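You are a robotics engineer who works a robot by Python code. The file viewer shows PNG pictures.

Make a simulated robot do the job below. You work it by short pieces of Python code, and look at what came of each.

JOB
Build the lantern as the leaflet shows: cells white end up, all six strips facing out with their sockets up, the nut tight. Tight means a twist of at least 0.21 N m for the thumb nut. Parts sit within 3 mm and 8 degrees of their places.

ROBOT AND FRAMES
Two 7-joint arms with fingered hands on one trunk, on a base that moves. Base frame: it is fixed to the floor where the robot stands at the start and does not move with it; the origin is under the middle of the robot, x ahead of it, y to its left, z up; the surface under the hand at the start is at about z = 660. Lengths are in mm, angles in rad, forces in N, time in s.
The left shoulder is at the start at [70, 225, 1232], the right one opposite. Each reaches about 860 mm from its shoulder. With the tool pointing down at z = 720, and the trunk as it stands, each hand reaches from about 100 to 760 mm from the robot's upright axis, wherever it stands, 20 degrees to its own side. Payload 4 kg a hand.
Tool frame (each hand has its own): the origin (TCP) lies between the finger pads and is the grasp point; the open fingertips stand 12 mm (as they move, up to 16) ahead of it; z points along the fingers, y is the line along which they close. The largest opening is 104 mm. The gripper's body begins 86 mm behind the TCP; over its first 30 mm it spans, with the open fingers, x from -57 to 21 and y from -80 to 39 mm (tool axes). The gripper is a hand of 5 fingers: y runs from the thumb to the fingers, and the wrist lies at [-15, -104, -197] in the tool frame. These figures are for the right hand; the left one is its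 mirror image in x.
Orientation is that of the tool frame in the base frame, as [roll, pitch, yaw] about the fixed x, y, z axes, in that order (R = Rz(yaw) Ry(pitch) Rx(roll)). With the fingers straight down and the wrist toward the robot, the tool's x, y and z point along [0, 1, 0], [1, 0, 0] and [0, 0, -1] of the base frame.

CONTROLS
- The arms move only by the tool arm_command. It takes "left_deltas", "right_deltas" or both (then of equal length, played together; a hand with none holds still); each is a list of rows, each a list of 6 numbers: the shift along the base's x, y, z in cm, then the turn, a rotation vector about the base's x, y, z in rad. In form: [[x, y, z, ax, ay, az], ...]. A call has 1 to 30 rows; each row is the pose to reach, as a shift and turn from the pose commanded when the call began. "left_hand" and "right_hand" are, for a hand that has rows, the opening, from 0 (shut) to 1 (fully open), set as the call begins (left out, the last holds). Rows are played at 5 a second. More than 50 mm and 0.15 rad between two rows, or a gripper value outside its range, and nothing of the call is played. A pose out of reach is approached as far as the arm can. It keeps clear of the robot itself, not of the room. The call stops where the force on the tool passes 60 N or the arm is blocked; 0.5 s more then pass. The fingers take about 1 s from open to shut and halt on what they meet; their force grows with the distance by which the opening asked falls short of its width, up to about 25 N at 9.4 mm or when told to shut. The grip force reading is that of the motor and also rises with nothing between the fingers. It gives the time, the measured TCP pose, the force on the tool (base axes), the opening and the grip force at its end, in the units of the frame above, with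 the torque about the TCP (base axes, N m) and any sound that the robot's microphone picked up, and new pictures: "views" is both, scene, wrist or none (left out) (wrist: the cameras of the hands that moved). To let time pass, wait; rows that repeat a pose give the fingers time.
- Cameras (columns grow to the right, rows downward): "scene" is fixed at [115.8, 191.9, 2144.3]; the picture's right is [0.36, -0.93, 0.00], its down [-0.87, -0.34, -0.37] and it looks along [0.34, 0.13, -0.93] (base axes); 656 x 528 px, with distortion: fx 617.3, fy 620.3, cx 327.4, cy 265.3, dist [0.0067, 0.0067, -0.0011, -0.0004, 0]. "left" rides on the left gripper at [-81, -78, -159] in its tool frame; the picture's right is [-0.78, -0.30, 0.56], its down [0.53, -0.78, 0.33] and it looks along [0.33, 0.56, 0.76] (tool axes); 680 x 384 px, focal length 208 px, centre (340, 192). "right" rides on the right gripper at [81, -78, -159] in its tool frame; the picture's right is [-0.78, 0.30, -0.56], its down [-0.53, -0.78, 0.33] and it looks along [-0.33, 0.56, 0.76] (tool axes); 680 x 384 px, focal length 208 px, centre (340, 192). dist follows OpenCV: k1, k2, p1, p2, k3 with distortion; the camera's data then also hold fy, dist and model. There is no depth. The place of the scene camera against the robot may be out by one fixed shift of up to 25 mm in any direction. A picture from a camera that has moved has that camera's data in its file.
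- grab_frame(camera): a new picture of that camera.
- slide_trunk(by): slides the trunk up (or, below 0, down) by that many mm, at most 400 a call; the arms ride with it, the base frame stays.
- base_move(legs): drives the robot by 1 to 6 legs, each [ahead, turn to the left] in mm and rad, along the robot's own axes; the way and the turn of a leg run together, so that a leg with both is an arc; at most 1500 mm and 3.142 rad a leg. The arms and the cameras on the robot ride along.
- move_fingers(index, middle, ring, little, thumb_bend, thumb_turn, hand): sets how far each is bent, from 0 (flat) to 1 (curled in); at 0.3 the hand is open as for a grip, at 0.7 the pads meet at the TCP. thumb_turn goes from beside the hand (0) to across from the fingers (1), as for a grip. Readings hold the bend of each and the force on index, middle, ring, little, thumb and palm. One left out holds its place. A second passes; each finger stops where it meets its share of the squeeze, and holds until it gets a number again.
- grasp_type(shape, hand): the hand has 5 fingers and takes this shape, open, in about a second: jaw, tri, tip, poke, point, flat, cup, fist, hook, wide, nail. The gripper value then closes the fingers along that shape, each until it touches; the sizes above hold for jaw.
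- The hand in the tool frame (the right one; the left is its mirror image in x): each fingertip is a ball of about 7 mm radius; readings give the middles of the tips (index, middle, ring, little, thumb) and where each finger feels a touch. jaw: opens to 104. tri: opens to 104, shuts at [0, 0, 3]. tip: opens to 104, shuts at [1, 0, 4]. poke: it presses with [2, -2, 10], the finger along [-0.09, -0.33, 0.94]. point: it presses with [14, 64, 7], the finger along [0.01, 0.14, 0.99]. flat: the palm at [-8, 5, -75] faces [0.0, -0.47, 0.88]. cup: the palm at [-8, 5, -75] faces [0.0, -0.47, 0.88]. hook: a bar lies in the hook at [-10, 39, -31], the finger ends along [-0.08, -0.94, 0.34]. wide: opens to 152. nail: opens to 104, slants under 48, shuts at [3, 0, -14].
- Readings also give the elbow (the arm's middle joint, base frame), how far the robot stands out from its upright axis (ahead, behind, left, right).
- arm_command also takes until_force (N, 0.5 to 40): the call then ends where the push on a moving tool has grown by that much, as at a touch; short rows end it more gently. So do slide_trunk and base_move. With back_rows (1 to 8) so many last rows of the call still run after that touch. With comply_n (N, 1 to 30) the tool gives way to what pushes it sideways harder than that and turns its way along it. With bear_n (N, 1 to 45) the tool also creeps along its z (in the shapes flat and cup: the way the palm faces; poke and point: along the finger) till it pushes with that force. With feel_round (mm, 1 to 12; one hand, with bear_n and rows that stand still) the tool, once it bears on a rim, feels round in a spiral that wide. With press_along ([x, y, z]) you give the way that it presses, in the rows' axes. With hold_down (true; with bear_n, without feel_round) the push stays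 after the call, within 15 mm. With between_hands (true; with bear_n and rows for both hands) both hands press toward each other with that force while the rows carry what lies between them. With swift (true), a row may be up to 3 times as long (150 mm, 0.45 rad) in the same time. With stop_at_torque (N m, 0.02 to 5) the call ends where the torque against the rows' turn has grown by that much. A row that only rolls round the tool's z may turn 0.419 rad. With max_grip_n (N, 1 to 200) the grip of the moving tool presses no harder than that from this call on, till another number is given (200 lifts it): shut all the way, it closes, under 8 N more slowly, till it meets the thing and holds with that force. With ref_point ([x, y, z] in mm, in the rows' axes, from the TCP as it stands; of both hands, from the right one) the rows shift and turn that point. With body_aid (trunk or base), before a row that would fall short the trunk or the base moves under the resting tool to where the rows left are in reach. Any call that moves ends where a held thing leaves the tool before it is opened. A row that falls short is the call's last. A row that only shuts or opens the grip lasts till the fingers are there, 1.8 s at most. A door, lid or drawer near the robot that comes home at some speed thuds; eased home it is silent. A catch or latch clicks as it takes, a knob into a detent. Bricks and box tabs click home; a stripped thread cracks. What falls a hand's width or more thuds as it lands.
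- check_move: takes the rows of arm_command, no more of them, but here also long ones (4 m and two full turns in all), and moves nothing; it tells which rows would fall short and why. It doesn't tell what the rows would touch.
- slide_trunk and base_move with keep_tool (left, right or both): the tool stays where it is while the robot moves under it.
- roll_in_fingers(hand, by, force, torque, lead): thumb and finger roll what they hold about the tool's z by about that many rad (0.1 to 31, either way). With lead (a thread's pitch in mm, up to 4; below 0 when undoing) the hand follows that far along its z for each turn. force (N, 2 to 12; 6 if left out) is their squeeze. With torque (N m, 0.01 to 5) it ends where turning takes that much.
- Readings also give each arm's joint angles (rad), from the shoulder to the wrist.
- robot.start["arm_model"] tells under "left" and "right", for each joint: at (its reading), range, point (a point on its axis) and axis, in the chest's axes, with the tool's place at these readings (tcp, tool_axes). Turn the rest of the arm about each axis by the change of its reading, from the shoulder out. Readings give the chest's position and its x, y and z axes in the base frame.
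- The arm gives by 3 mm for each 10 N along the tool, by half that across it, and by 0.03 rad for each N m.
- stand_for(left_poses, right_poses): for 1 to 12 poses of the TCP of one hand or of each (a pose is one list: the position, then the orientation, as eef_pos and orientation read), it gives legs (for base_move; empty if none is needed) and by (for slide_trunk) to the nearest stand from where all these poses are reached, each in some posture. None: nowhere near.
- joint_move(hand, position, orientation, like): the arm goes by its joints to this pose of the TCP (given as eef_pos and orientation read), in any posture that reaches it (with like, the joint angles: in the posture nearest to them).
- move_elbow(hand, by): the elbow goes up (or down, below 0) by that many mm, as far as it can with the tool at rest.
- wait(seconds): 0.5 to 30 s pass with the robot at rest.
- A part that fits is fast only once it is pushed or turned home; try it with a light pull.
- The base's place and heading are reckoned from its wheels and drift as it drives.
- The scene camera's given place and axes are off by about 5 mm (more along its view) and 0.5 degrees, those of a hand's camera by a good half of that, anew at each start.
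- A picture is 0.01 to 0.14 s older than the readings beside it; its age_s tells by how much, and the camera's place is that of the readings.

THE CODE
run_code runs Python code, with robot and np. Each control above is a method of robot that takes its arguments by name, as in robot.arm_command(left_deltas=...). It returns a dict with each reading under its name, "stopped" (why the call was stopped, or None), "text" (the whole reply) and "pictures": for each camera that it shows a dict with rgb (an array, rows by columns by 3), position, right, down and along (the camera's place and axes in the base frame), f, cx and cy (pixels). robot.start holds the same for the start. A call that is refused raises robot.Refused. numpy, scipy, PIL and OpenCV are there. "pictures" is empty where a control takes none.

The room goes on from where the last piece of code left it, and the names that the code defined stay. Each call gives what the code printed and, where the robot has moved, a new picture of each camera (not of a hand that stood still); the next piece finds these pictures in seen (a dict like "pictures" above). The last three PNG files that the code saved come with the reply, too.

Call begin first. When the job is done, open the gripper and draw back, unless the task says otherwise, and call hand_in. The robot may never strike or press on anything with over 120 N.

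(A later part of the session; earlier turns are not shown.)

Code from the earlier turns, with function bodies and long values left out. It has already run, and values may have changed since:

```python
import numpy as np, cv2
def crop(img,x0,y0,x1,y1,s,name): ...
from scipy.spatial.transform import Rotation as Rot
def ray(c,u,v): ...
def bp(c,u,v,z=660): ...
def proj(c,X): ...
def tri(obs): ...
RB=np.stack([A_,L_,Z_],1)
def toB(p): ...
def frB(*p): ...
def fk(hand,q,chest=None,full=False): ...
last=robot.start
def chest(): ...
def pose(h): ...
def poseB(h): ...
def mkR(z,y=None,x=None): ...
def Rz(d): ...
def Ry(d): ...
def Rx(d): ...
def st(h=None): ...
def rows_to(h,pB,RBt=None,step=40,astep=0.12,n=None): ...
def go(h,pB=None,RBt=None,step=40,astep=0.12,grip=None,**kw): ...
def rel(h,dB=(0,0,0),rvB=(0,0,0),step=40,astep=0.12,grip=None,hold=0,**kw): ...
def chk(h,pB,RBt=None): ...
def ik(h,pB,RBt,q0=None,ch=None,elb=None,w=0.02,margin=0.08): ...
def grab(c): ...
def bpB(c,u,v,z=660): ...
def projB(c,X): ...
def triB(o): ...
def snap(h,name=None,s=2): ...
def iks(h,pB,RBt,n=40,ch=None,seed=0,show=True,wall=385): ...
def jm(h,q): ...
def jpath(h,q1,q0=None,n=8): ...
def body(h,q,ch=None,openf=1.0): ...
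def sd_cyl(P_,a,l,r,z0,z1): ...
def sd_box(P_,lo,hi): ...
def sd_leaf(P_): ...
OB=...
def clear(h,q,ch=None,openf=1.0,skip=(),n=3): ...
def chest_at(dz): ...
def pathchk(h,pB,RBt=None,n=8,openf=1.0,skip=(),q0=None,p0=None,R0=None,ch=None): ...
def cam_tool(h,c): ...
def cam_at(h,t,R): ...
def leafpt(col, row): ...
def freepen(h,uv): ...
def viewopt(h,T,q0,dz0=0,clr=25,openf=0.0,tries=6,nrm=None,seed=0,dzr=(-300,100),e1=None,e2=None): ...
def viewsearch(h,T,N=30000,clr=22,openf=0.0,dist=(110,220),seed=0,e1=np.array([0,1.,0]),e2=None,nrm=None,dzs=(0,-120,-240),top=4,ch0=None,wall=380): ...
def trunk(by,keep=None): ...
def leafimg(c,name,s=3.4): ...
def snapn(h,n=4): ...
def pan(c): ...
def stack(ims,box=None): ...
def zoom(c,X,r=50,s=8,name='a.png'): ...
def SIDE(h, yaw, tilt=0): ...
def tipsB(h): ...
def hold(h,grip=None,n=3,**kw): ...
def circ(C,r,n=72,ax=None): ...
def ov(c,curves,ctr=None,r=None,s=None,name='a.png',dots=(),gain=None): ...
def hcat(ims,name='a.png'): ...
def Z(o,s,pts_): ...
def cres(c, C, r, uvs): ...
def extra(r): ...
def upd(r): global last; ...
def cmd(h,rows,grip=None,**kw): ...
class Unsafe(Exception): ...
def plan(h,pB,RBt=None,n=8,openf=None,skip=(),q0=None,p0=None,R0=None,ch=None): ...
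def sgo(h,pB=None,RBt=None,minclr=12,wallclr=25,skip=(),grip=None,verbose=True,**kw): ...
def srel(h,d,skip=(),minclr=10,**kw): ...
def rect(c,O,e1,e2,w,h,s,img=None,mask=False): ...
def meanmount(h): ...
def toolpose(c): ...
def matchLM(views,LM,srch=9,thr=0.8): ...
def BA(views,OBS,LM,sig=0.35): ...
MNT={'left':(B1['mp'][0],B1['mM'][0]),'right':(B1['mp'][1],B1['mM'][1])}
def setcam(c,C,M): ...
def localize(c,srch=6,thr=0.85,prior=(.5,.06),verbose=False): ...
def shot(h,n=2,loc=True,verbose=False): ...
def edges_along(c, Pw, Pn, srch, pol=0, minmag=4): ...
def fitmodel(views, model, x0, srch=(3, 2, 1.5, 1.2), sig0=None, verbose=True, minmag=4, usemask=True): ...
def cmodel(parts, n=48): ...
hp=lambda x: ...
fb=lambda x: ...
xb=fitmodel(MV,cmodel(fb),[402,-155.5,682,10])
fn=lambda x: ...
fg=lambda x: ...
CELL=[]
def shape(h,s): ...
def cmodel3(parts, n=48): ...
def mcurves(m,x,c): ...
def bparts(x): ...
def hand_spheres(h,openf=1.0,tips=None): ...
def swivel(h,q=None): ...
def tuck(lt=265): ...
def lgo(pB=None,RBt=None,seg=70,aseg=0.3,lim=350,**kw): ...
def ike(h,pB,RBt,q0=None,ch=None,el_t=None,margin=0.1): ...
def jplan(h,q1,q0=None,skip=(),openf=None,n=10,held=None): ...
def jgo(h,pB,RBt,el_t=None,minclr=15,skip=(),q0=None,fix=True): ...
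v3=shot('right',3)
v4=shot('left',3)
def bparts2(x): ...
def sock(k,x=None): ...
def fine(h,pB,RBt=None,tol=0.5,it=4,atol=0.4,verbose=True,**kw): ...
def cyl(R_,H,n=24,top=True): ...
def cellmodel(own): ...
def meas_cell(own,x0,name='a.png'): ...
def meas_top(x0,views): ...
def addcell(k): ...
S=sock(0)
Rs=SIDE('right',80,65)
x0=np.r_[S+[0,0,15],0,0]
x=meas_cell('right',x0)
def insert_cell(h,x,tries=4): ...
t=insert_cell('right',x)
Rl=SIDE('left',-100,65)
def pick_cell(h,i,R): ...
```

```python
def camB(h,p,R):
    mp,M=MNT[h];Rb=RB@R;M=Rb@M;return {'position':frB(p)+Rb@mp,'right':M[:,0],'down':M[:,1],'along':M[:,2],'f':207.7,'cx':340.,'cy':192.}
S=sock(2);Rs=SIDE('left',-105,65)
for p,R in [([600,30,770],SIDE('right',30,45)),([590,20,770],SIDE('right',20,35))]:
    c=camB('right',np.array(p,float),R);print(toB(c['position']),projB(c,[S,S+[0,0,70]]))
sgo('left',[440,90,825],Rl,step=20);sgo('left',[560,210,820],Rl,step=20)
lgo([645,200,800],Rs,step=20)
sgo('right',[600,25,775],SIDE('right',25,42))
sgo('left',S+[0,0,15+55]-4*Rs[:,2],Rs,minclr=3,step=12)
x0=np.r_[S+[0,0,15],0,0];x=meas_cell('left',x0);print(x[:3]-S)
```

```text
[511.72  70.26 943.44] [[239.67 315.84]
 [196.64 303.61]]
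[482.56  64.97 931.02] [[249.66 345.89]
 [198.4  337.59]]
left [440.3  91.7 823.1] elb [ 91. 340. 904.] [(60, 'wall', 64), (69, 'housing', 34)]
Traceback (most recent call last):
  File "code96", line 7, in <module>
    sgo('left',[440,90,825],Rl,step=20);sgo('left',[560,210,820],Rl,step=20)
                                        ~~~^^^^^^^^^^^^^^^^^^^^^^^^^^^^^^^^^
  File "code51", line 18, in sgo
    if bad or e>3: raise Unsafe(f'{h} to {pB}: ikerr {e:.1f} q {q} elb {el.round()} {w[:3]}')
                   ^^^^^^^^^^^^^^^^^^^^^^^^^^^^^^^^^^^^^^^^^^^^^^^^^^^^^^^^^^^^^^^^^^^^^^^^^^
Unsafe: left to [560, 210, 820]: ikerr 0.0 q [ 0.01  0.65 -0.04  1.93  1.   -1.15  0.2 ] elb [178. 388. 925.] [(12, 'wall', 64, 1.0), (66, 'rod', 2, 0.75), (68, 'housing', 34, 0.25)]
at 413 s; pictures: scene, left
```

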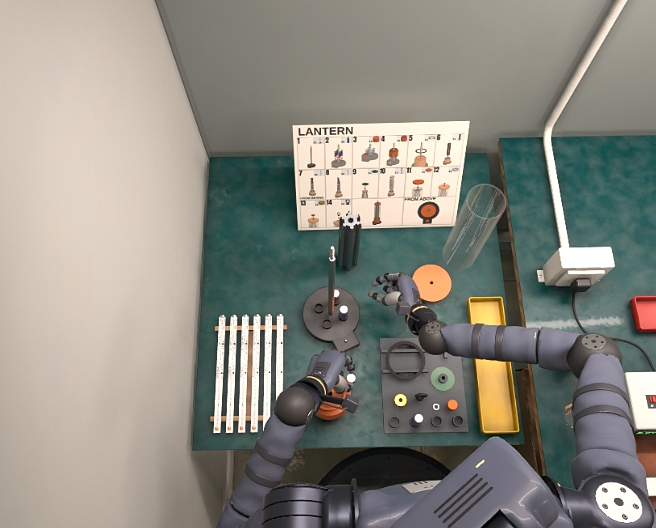

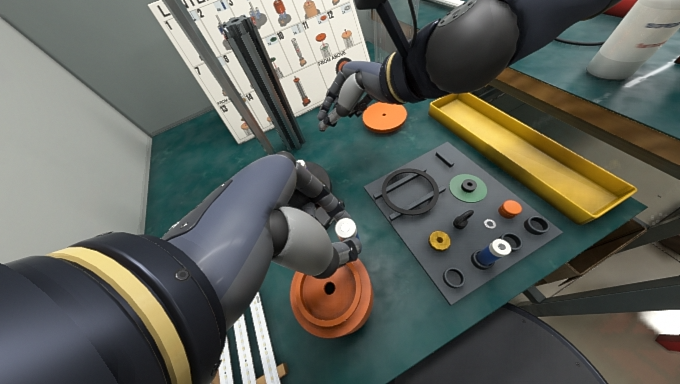

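```python
jgo('left',[560,205,820],Rl);jgo('left',[645,195,800],Rs)
sgo('right',[600,25,775],SIDE('right',25,42))
sgo('left',S+[0,0,15+55]-4*Rs[:,2],Rs,minclr=3,step=12)
x0=np.r_[S+[0,0,15],0,0];x=meas_cell('left',x0);print(x[:3]-S)
```

```text
left [560.4 205.9 818.4] elb [193. 261. 869.] plan [198. 251. 866.] [(62, 'rod', 2, 0.7), (64, 'housing', 34, 0.3)]
left [645.2 195.6 800.1] elb [277. 256. 891.] plan [278. 250. 887.] [(52, 'rod', 6, 0.8), (73, 'sock1', 6, 1.0)]
right [599.6  23.4 775.8] elb [ 337. -252.  917.] [(58, 'sock0', 34), (76, 'base', 34)]
left [641.7 159.7 768.5] elb [261. 267. 883.] [(18, 'rod', 34), (26, 'sock1', 6)]
fit [641.25 159.93 710.33   0.22  -0.62] n [89, 30] med 0.14
[-0.48  1.07 15.33]
at 418 s; pictures: scene, right, left, a.png
```

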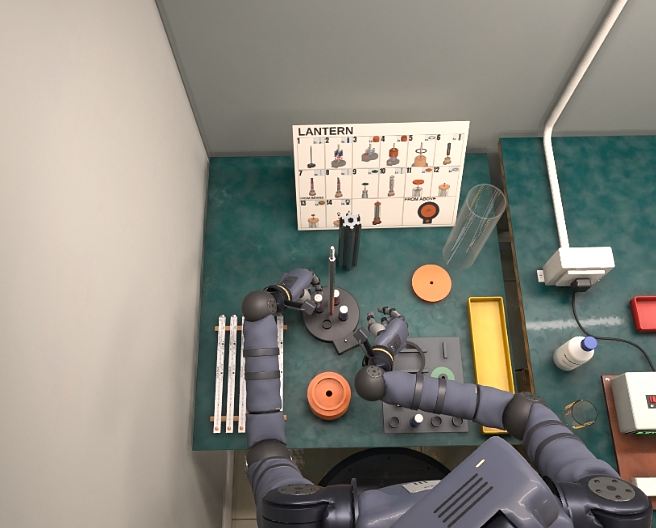

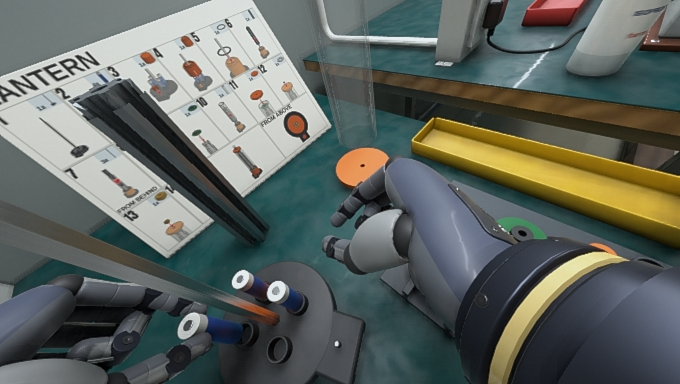

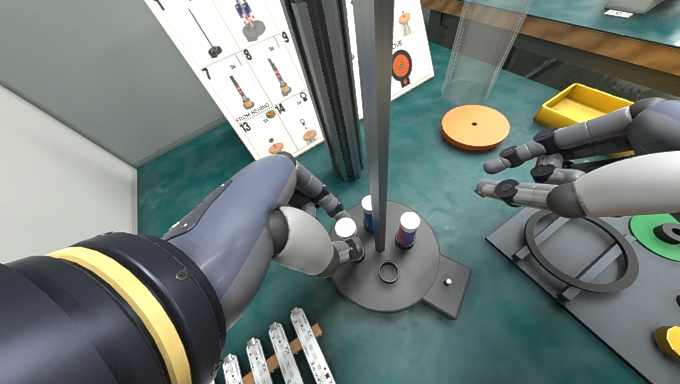

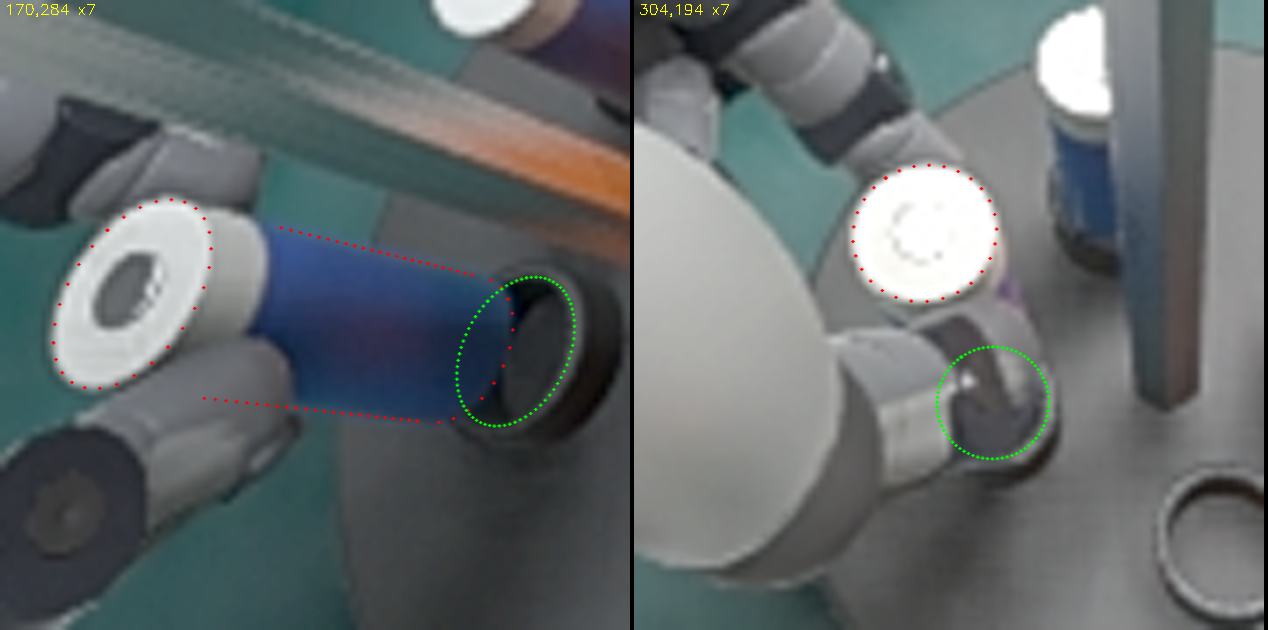

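```python
t=insert_cell('left',x)
if t[2]<747:
    hold('left',0.27,4);rel('left',np.array([0,0,35])-12*Rs[:,2],step=8);addcell(2)
    sgo('right',[660,10,800],SIDE('right',70,40))
    jgo('left',[560,210,830],Rl);jgo('left',[440,70,830],Rl);jgo('left',[363,-58,800],Rl)
```

```text
fit [640.04 159.03 697.29  -0.79   0.77] n [88, 30] med 0.18
fit [640.93 157.8  696.9   -0.91   0.98] n [88, 30] med 0.15
fit [640.52 157.51 697.66  -1.99   2.36] n [86, 30] med 0.2
fit [640.62 157.82 696.74  -3.64   3.74] n [89, 30] med 0.23
  >> stopped in row 5 (left hand): the force on the tool changed by as much as was asked; the commanded pose now lies on the row's line, as far along as the tool got
sank 1.7999999999999545
fit [640.84 158.98 695.96  -2.38   2.39] n [89, 30] med 0.2
fit [646.96 161.26 697.21   0.14  -1.04] n [86, 30] med 0.11
fit [640.56 157.82 697.09  -0.94   0.3 ] n [88, 30] med 0.15
fit [640.91 159.45 696.26  -0.55   0.23] n [84, 30] med 0.17
fit [639.96 157.91 697.77  -1.71   1.69] n [88, 30] med 0.18
  >> stopped in row 21 (left hand): the force on the tool changed by as much as was asked; the commanded pose now lies on the row's line, as far along as the tool got
sank 17.600000000000023
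fit [642.85 159.05 745.5 ] n [48, 48] med 0.11
[ 1.12  0.19 50.5 ]
right [660.8   9.  799.7] elb [ 380. -380.  986.] [(71, 'bottle', 55), (75, 'psu', 64)]
left [561.2 210.3 830.3] elb [199. 263. 868.] plan [204. 250. 868.] [(27, 'rod', 6, 0.2), (33, 'sock2', 6, 0.1)]
left [439.6  69.7 829.7] elb [ 78. 255. 873.] plan [ 80. 250. 873.] [(56, 'rod', 2, 0.2), (63, 'housing', 34, 0.6)]
left [362.9 -57.6 799.7] elb [ 48. 244. 881.] plan [ 52. 249. 880.] [(60, 'cell1', 6, 1.0), (76, 'housing', 34, 0.1)]
at 439 s; pictures: scene, right, left, a.png
```

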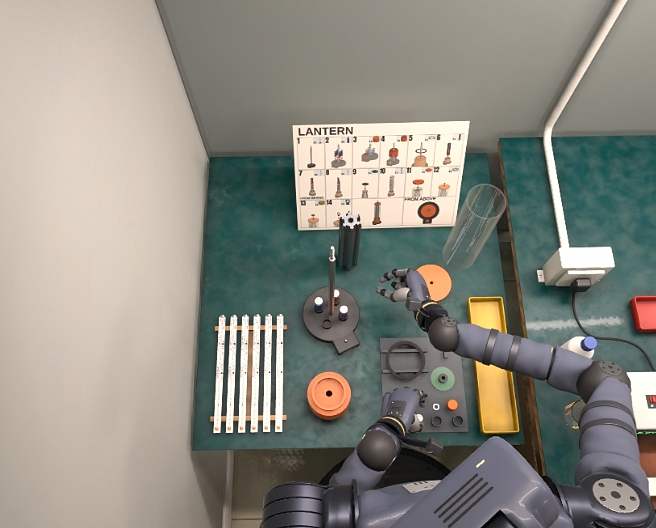

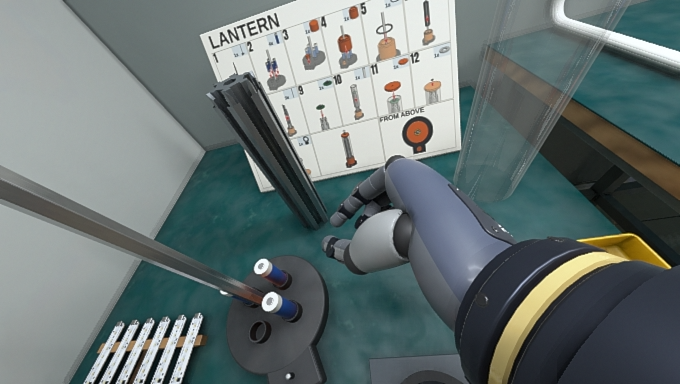

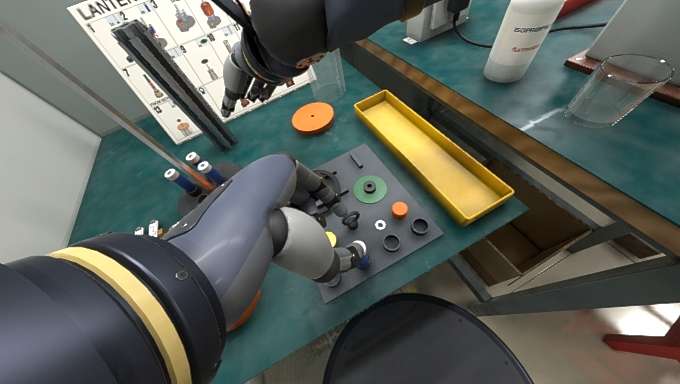

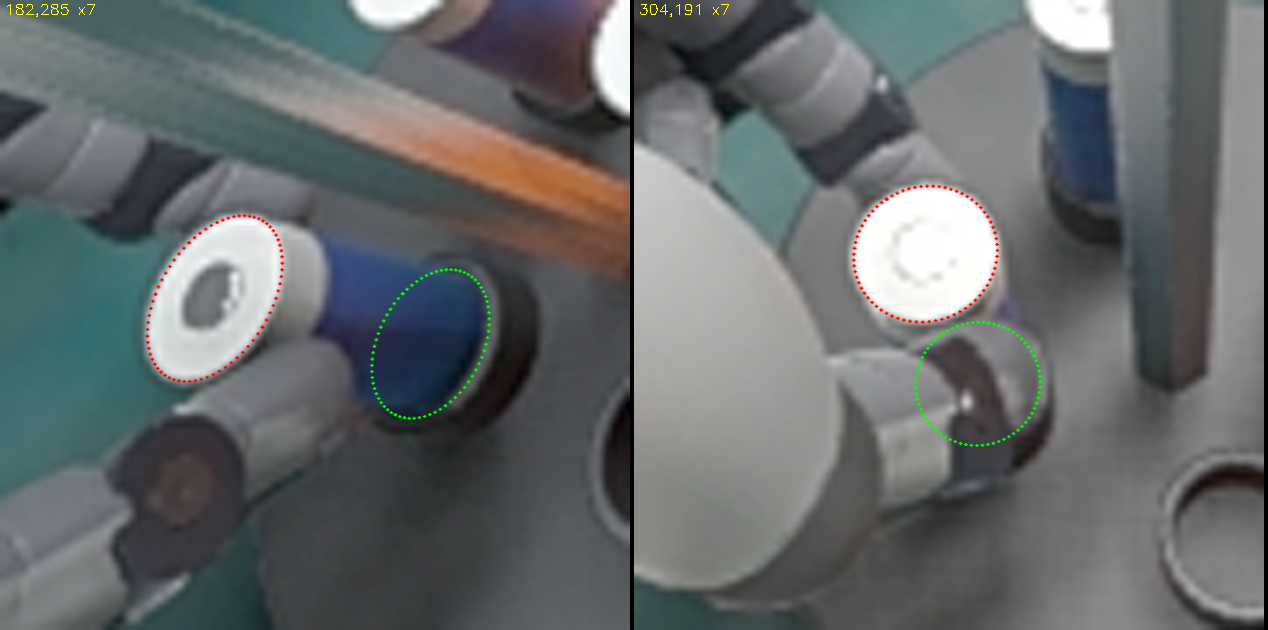

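```python
pick_cell('left',1,Rl)
S=sock(3);Rs=SIDE('left',-55,65)
jgo('left',[440,70,830],Rl);jgo('left',[570,160,810],Rs)
sgo('right',[625,15,770],SIDE('right',50,38))
sgo('left',S+[0,0,17+55]-4*Rs[:,2],Rs,minclr=3,step=12)
x0=np.r_[S+[0,0,17],0,0];x=meas_cell('left',x0);print(x[:3]-S)
```

```text
left [364.4 -63.  744.7] elb [ 43. 250. 883.] [(75, 'table', 34), (90, 'housing', 22)]
 fine [  0.89  -0.6  -19.79] [-0.31 -0.08 -0.25] 16
 fine [ 0.27  0.73 -0.23] [ 0.22 -0.09 -0.19] 14
 fine [ 0.07 -0.26 -0.31] [-0.27 -0.07  0.23] 14
14.4 [8.6, 0.0, 0.0, 0.1, 8.7, 0.0]
14.4 [8.7, 0.0, 0.1, 0.0, 8.7, 0.0]
left [439.5  71.3 830.1] elb [ 82. 259. 874.] plan [ 79. 250. 874.] [(78, 'housing', 34, 0.9), (134, 'rod', 41, 1.0)]
left [570.3 160.4 810.5] elb [146. 244. 861.] plan [150. 249. 865.] [(47, 'rod', 2, 0.8), (64, 'housing', 34, 0.4)]
right [622.7  14.1 770. ] elb [ 341. -336.  929.] [(61, 'sock0', 34), (73, 'base', 34)]
left [600.8 140.8 770.3] elb [175. 264. 869.] [(13, 'rod', 6), (22, 'sock2', 6)]
fit [602.9  141.26 712.     0.76   0.09] n [83, 30] med 0.15
[ 1.95  1.38 17.  ]
at 453 s; pictures: scene, right, left, a.png
```

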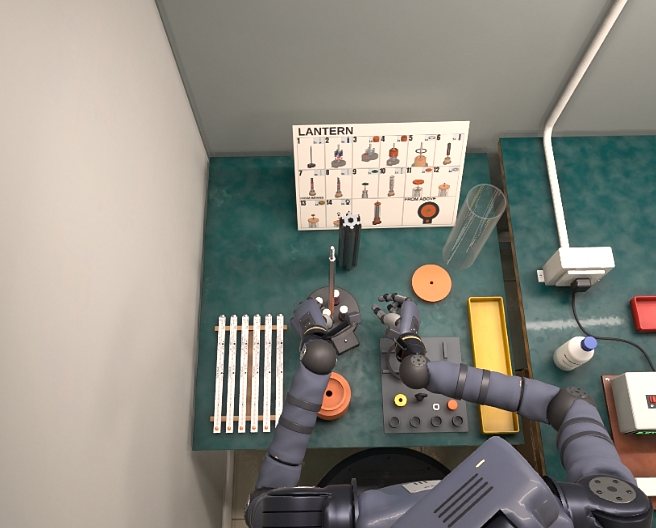

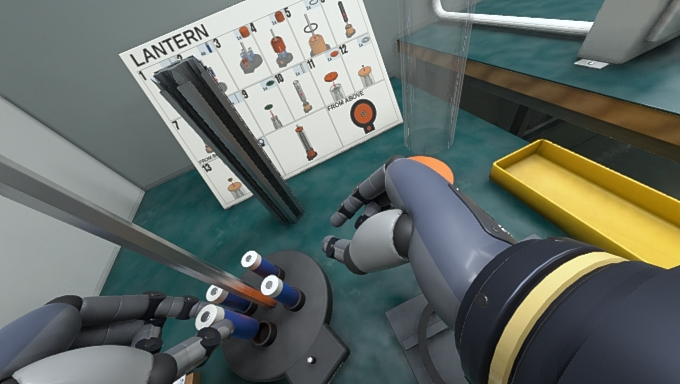

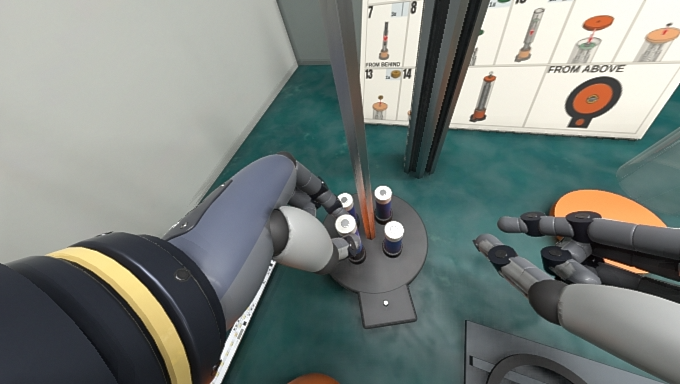

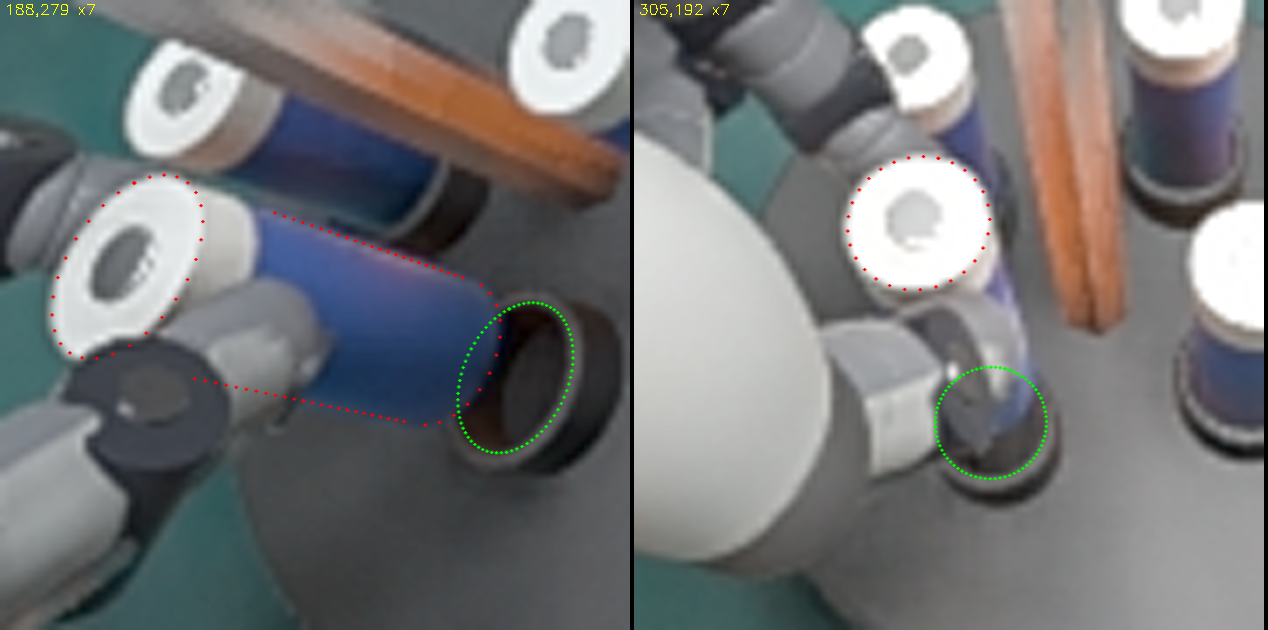

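```python
def insert_cell2(h,x,tries=5):
    ax=Rot.from_rotvec(np.radians([x[3],x[4],0])).apply([0,0,65]);b=x[:3].copy();offs=[(0,0),(0.7,0),(-0.7,0),(0,0.7),(0,-0.7)]
    for t in range(tries):
        for i in range(4):
            d=S+[*offs[t],2.0]-b
            if np.linalg.norm(d[:2])<0.35 and abs(d[2])<1.5:break
            rel(h,d,step=4,hold=2);b=meas_top(b+d+ax,[shot('right',1),shot('left',1)])-ax
        z0=poseB(h)[0][2];r=rel(h,[0,0,-21],step=1,until_force=3);dz=z0-poseB(h)[0][2];print('sank',dz)
        if dz>11:break
        rel(h,[0,0,2.5],hold=1);b=meas_top(b+ax,[shot('right',1),shot('left',1)])-ax
    else: raise Unsafe('not in')
    cr=shot('right',2);cl=shot('left',2);t=meas_top(b+ax-[0,0,dz],[cr,cl]);print(t-S);return t
t=insert_cell2('left',x)
if t[2]<747:
    hold('left',0.27,4);rel('left',np.array([0,0,35])-12*Rs[:,2],step=8);addcell(3)
    jgo('left',[600,220,800],SIDE('left',-50,40))
    cr=shot('right',2);cl=shot('left',2)
    for k in range(4):print(k,meas_top(sock(k)+[0,0,50.7],[cr,cl])-sock(k))
```

```text
fit [600.05 139.41 761.21] n [48, 48] med 0.12
fit [601.06 138.22 761.96] n [48, 48] med 0.14
fit [601.55 139.45 761.99] n [48, 48] med 0.14
fit [601.71 139.48 762.08] n [48, 48] med 0.13
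  >> stopped in row 20 (left hand): the force on the tool changed by as much as was asked; the commanded pose now lies on the row's line, as far along as the tool got
sank 14.899999999999977
fit [601.28 139.57 745.55] n [48, 48] med 0.18
[ 0.32 -0.31 50.55]
left [600.2 220.2 799.7] elb [111. 249. 867.] plan [111. 250. 868.] [(19, 'rod', 6, 0.1), (29, 'sock3', 34, 0.2)]
fit [619.85  98.99 745.89] n [48, 48] med 0.21
0 [-0.09 -0.11 50.89]
fit [660.81 118.54 745.63] n [48, 45] med 0.28
1 [ 0.1   0.45 50.63]
fit [642.19 158.87 746.26] n [45, 48] med 0.21
2 [ 0.46  0.01 51.26]
fit [600.62 139.51 746.08] n [48, 48] med 0.21
3 [-0.33 -0.37 51.08]
at 466 s; pictures: scene, left
```

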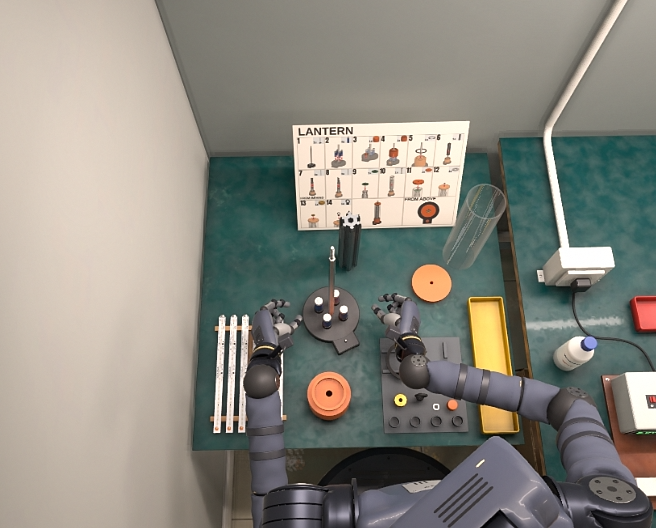

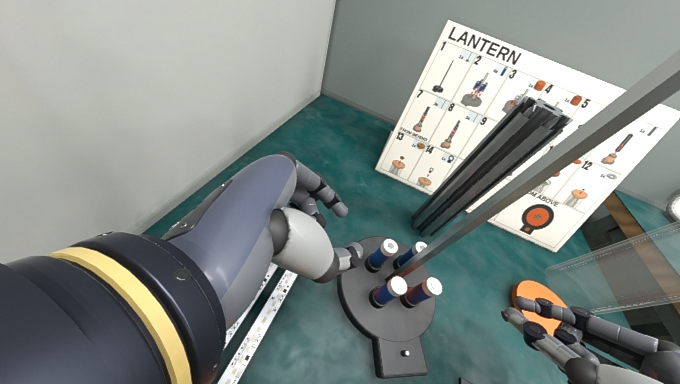

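```python
hcat([ov(c,[circ([557.6,95.5,691],3,16),circ([557.6,95.5,680.5],3,16)],name=None,r=20,s=14,gain=0.6) for c in (cr,cl,v3,v4)],'a.png')
Rb=SIDE('right',62,68);Gb=np.array([xb[0],xb[1],675.5])-4*Rb[:,2]
upd(robot.move_elbow(hand='right',by=80))
sgo('right',[520,-90,800],Rb);chk('right',Gb,Rb)
sgo('right',Gb+[0,0,30],Rb,grip=0.37);c=fine('right',Gb+[0,0,20],Rb,tol=1,it=2)
ov(c,[circ(xb[:3],xb[3]),circ([xb[0],xb[1],665],12)],r=50,s=7,name='b.png');
```

```text
right [521.  -88.5 802.5] elb [ 401. -420. 1048.] [(106, 'psu', 64), (116, 'bottle', 55)]
every row is in reach
right [ 399.3 -154.9  706.9] elb [ 324. -465.  998.] [(36, 'table', 34), (43, 'tray', 25)]
 fine [-1.09  1.12 -7.94] [0.13 0.12 0.05] 8
 fine [ 0.29 -0.18 -0.4 ] [-0.38  0.06  0.16] 7
 fine [-0.12  0.31 -0.35] [ 0.23  0.05 -0.46] 7
at 472 s; pictures: scene, right, b.png
```

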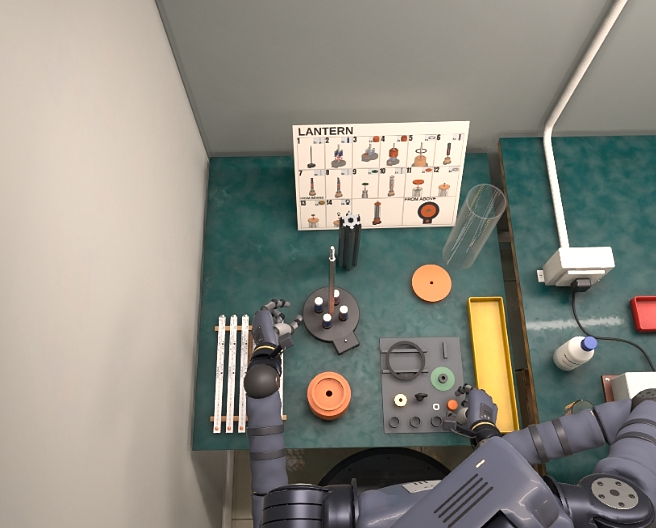

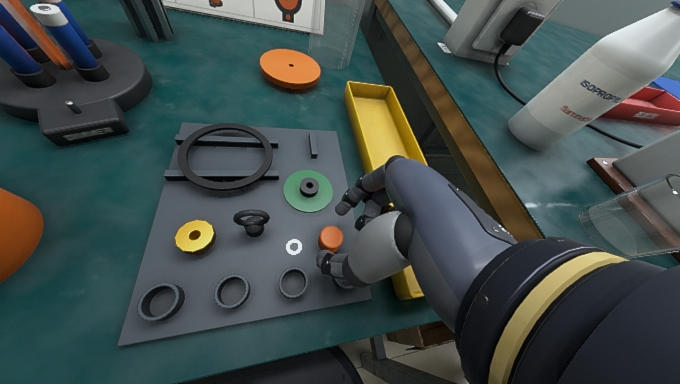

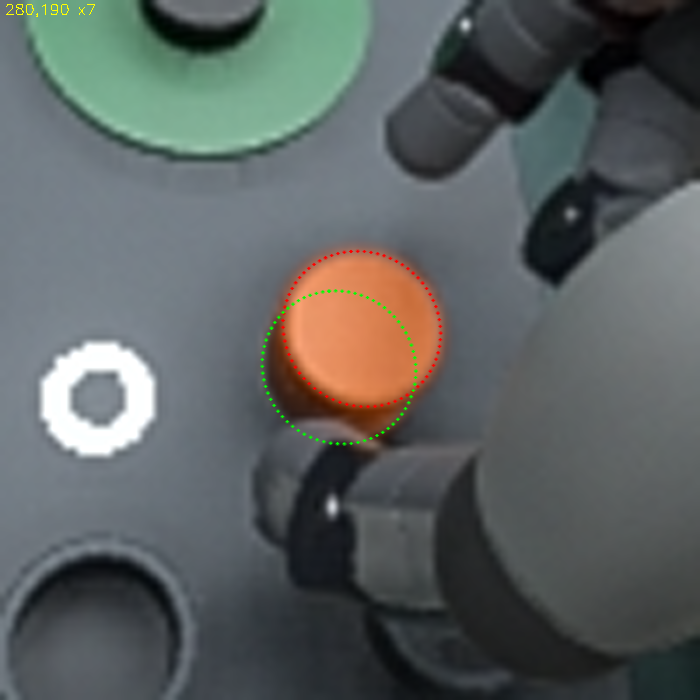

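View /workdir/runs/start0/a.png

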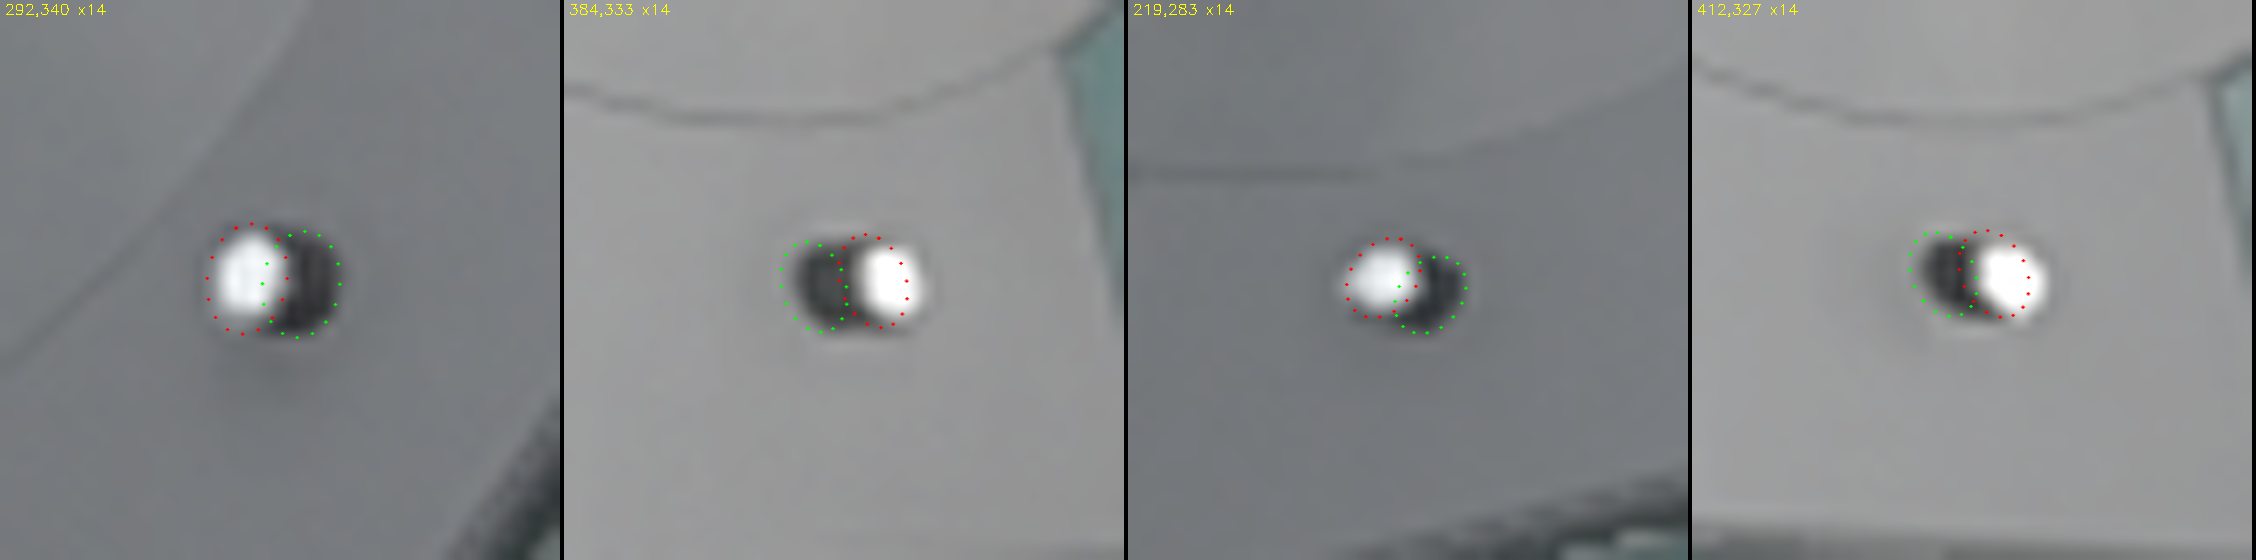

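```python
c=fine('right',Gb,Rb,tol=0.7,atol=0.8,it=3,until_force=3);st('right')
hold('right',0.0,6,max_grip_n=12);print(last['right_finger_gap'],last['right_finger forces'],last.get('right_touch'))
rel('right',[0,0,20],step=5,hold=1);srel('right',[0,0,50],step=15);st('right')
c=shot('right');p,R=c['tool'];t=p+4*R[:,2]+[0,0,7.4]
xt=fitmodel([c],cmodel(lambda x:[([x[0],x[1],t[2]],11.54,0)]),t[:2],usemask=False);print(xt-t[:2])
ov(c,[circ([*xt,t[2]],11.54),circ([*xt,t[2]-18],12)],r=40,s=8,name='b.png');
```

```text
fine [  0.03   0.3  -20.45] [ 0.23  0.05 -0.47] 6
 fine [ 0.1  -0.8  -0.68] [0.15 0.12 0.08] 4
 fine [ 0.35  0.42 -0.29] [-0.4  -0.02  0.07] 4
right B [ 397.88 -154.15  678.6 ] z [0.175, 0.339, -0.925] y [0.883, -0.47, -0.005] F [-1.39  0.03  2.6 ] T [0.04, 0.04, 0.05] gap 35.5 gf 0.1 ff [0.1, 0.1, 0.0, 0.1, 1.9, 0.1] elb [ 318.47 -458.34  986.6 ] q [0.74, 0.7, -2.05, 2.07, -0.3, -1.44, 2.6]
17.1 [6.0, 0.0, 0.0, 0.1, 6.0, 0.0] [[-1.2, 11.7, 5.0], None, None, None, [1.1, -14.9, 3.8]]
right B [ 399.79 -153.97  749.2 ] z [0.176, 0.336, -0.925] y [0.883, -0.47, -0.003] F [-0.75 -0.23 -0.5 ] T [0.02, -0.02, 0.01] gap 17.0 gf 5.8 ff [4.9, 0.0, 0.0, 0.0, 5.3, 0.0] elb [ 322.89 -479.63 1009.9 ] q [0.8, 0.77, -2.0, 2.31, -0.23, -1.57, 2.5]
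fit [ 398.72 -154.02] n [48] med 0.24
[0.3  0.25]
at 478 s; pictures: scene, right, b.png
```

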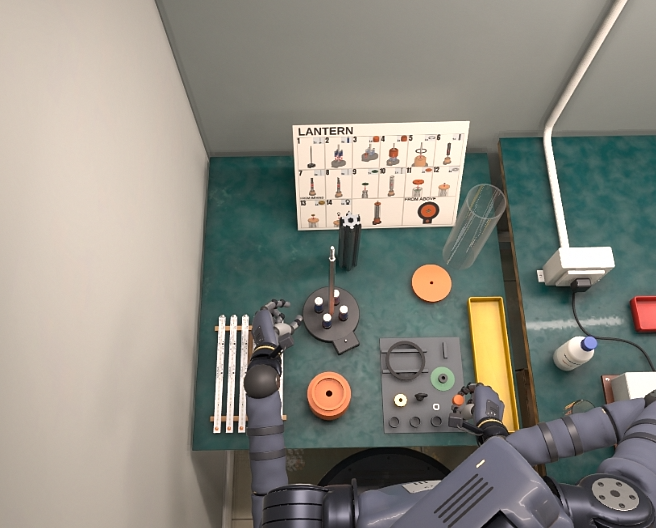

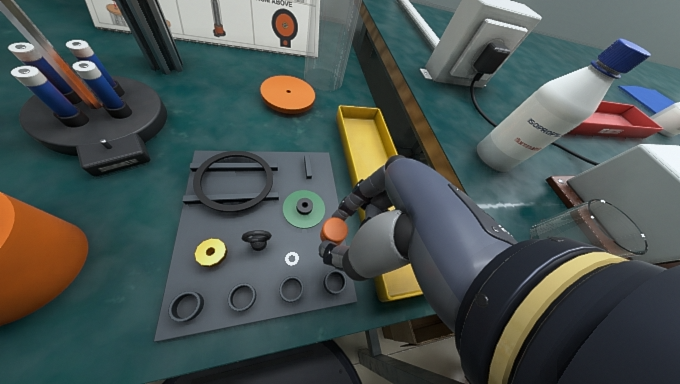

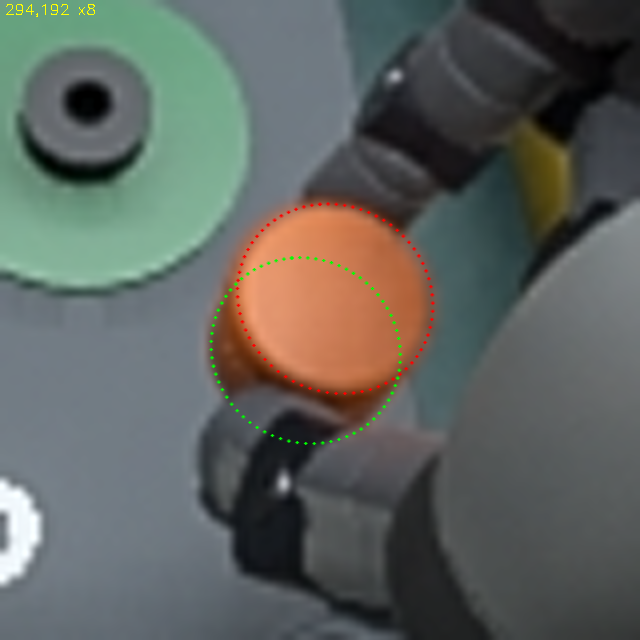

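```python
PIN,e=triB([(cr,292+249/14,340+274/14),(cl,384+328/14,333+283/14),(v3,219+253/14,283+278/14),(v4,412+320/14,327+281/14)]);print(PIN,e)
Rb2=SIDE('right',68,68)
sgo('right',[520,40,760],Rb2,step=25)
Pt=PIN+[0,0,8+10.5]-4*Rb2[:,2]
sgo('right',Pt+[0,0,15],Rb2,minclr=5,step=20);sgo('right',Pt,Rb2,minclr=0,step=10)
jgo('left',[590,195,745],SIDE('left',-60,25))
def btnm(x,c):
    P_,N_,V=cyl(12,17.5,n=8,top=False)(x,c)
    P2,N2,V2=cmodel3([(18,11.54,0)],n=36)(x,c)
    if c['hand']=='right':V=V&False
    return np.vstack([P_,P2]),np.vstack([N_,N2]),np.r_[V,V2]
cr=shot('right',2,verbose=True);cl=shot('left',2,verbose=True);p,R=cr['tool'];x0=np.r_[p+4*R[:,2]-[0,0,10.5],0,0]
x=fitmodel([cr,cl],btnm,x0,sig0=[3,3,3,4,4],usemask=False,srch=(2.5,2,1.5,1.2));print(x[:3]-PIN)
hcat([ov(c,mcurves(btnm,x,c)+[circ(PIN,2.5,16)],name=None,r=35,s=10,gain=0.7) for c in (cr,cl)],'b.png')
```

```text
[557.48  94.71 692.87] [array([-0.1, -0. ]), array([0. , 0.2]), array([ 0.1, -0. ]), array([-0. , -0.1])]
right [516.6  40.4 760.4] elb [ 406. -308.  991.] [(64, 'housing', 34), (81, 'base', 6)]
right [558.7  92.3 728.1] elb [ 408. -251.  982.] [(22, 'base', 6), (25, 'sock0', 4)]
right [556.9  93.3 715.5] elb [ 405. -245.  980.] [(8, 'base', 6), (20, 'sock0', 2)]
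left [589.2 193.6 743.7] elb [105. 252. 867.] plan [105. 250. 867.] [(30, 'sock3', 34, 0.8), (34, 'sock2', 6, 0.7)]
loc n 23 med 0.09 shift [-0.84  0.21 -0.33  0.01  0.05 -0.01]
loc n 26 med 0.14 shift [-1.01  0.66  0.33 -0.01 -0.06  0.01]
fit [555.75  95.14 701.48   0.52   3.15] n [36, 62] med 0.24
[-1.73  0.43  8.61]
at 484 s; pictures: scene, right, left, b.png
```

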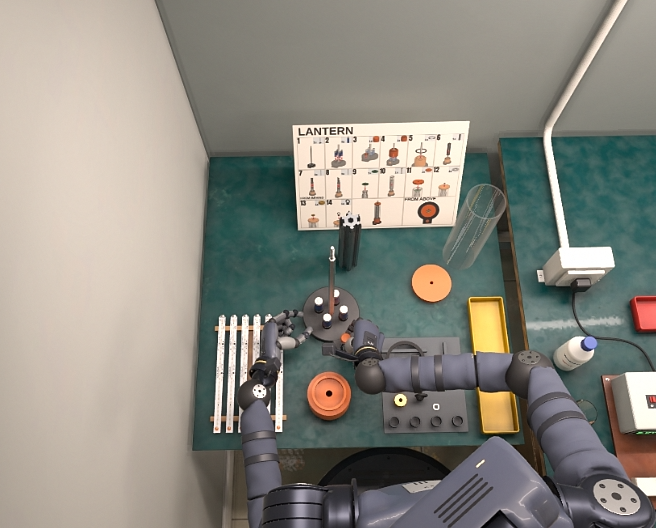

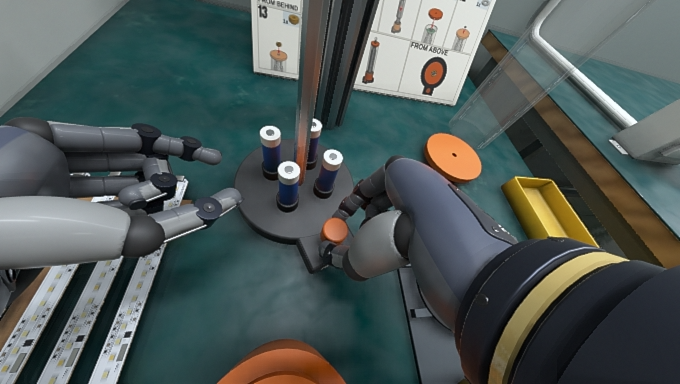

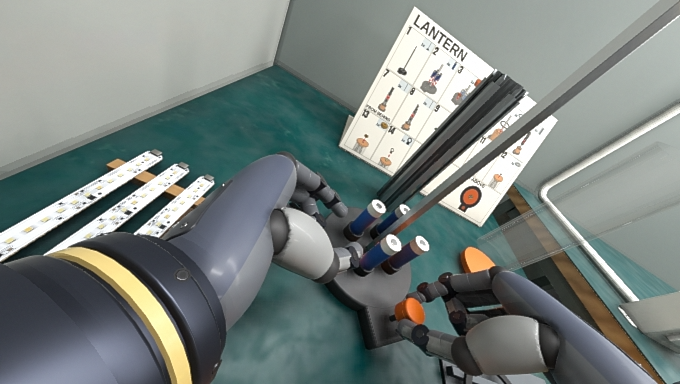

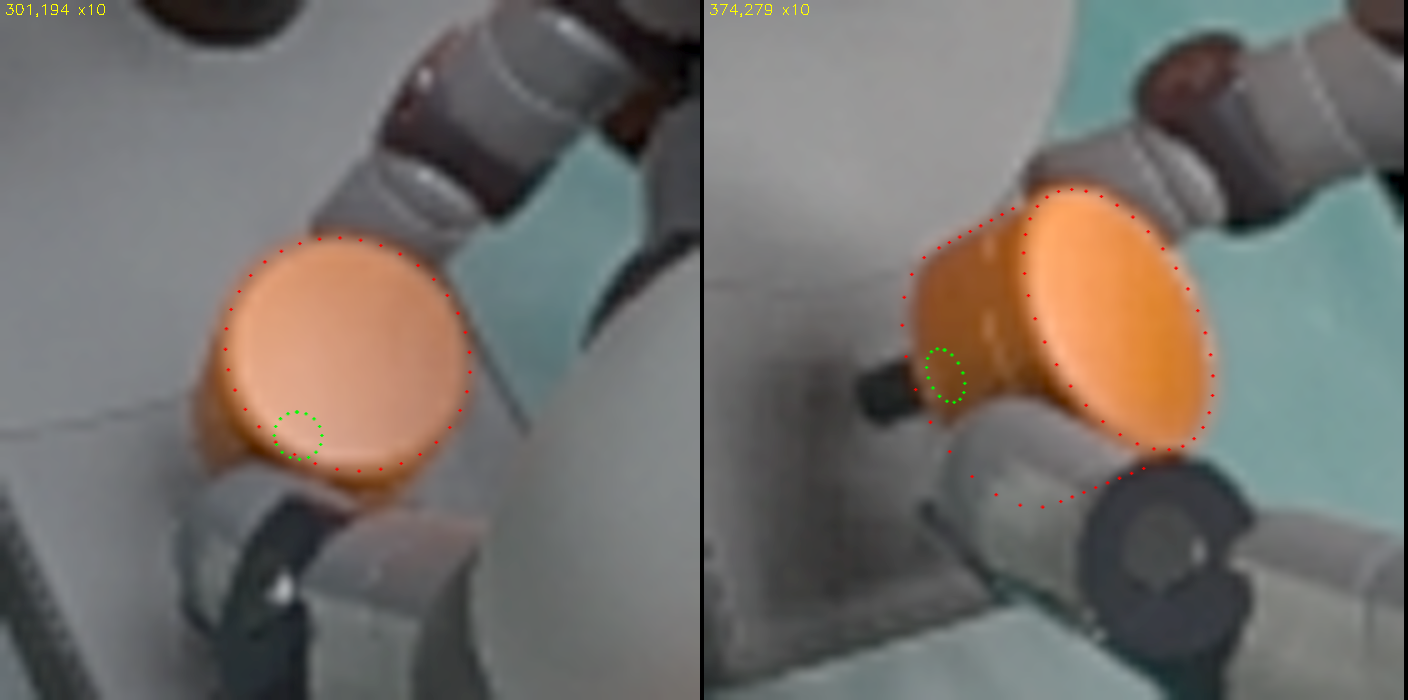

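```python
def meas_btn(x,name=None):
    cr=shot('right',2);cl=shot('left',2);x=fitmodel([cr,cl],btnm,x,sig0=[3,3,3,2,2],usemask=False,srch=(2.5,2,1.5,1.2))
    if name:hcat([ov(c,mcurves(btnm,x,c)+[circ(PIN,2.5,16)],name=None,r=35,s=10,gain=0.7) for c in (cr,cl)],name)
    return x
def mid(x,h): return x[:3]+Rot.from_rotvec(np.radians([x[3],x[4],0])).apply([0,0,h])
for i in range(4):
    d=PIN+[0,0,2+4]-mid(x,4)
    if np.linalg.norm(d[:2])<0.35:break
    rel('right',d,step=3,hold=2);x=meas_btn(x+np.r_[d,0,0])
z0=poseB('right')[0][2];r=rel('right',[0,0,-16],step=1,until_force=3);dz=z0-poseB('right')[0][2];print('sank',dz);st('right')
x=meas_btn(x-[0,0,dz,0,0],'b.png');print(x[:3]-PIN)
```

```text
fit [556.74  93.65 695.54   0.11   3.09] n [36, 61] med 0.2
fit [558.32  95.58 694.17   0.44   2.88] n [36, 60] med 0.26
fit [556.04  94.92 695.07   0.46   3.48] n [36, 62] med 0.25
fit [557.45  94.56 694.59   0.43   2.91] n [36, 60] med 0.26
  >> stopped in row 16 (right hand): the force on the tool changed by as much as was asked; the commanded pose now lies on the row's line, as far along as the tool got
sank 15.0
right B [558.88  92.4  693.7 ] z [0.134, 0.35, -0.927] y [0.927, -0.376, -0.008] F [-0.68  0.71  0.4 ] T [0.03, 0.01, 0.0] gap 18.9 gf 7.8 ff [6.3, 0.0, 0.0, 0.0, 7.0, 0.0] elb [ 398.36 -241.42  971.3 ] q [0.86, 0.0, -1.76, 1.35, 0.12, -1.27, 2.26]
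fit [557.7   94.35 680.81   0.12   2.43] n [36, 63] med 0.18
[  0.22  -0.36 -12.06]
at 492 s; pictures: scene, right, b.png
```

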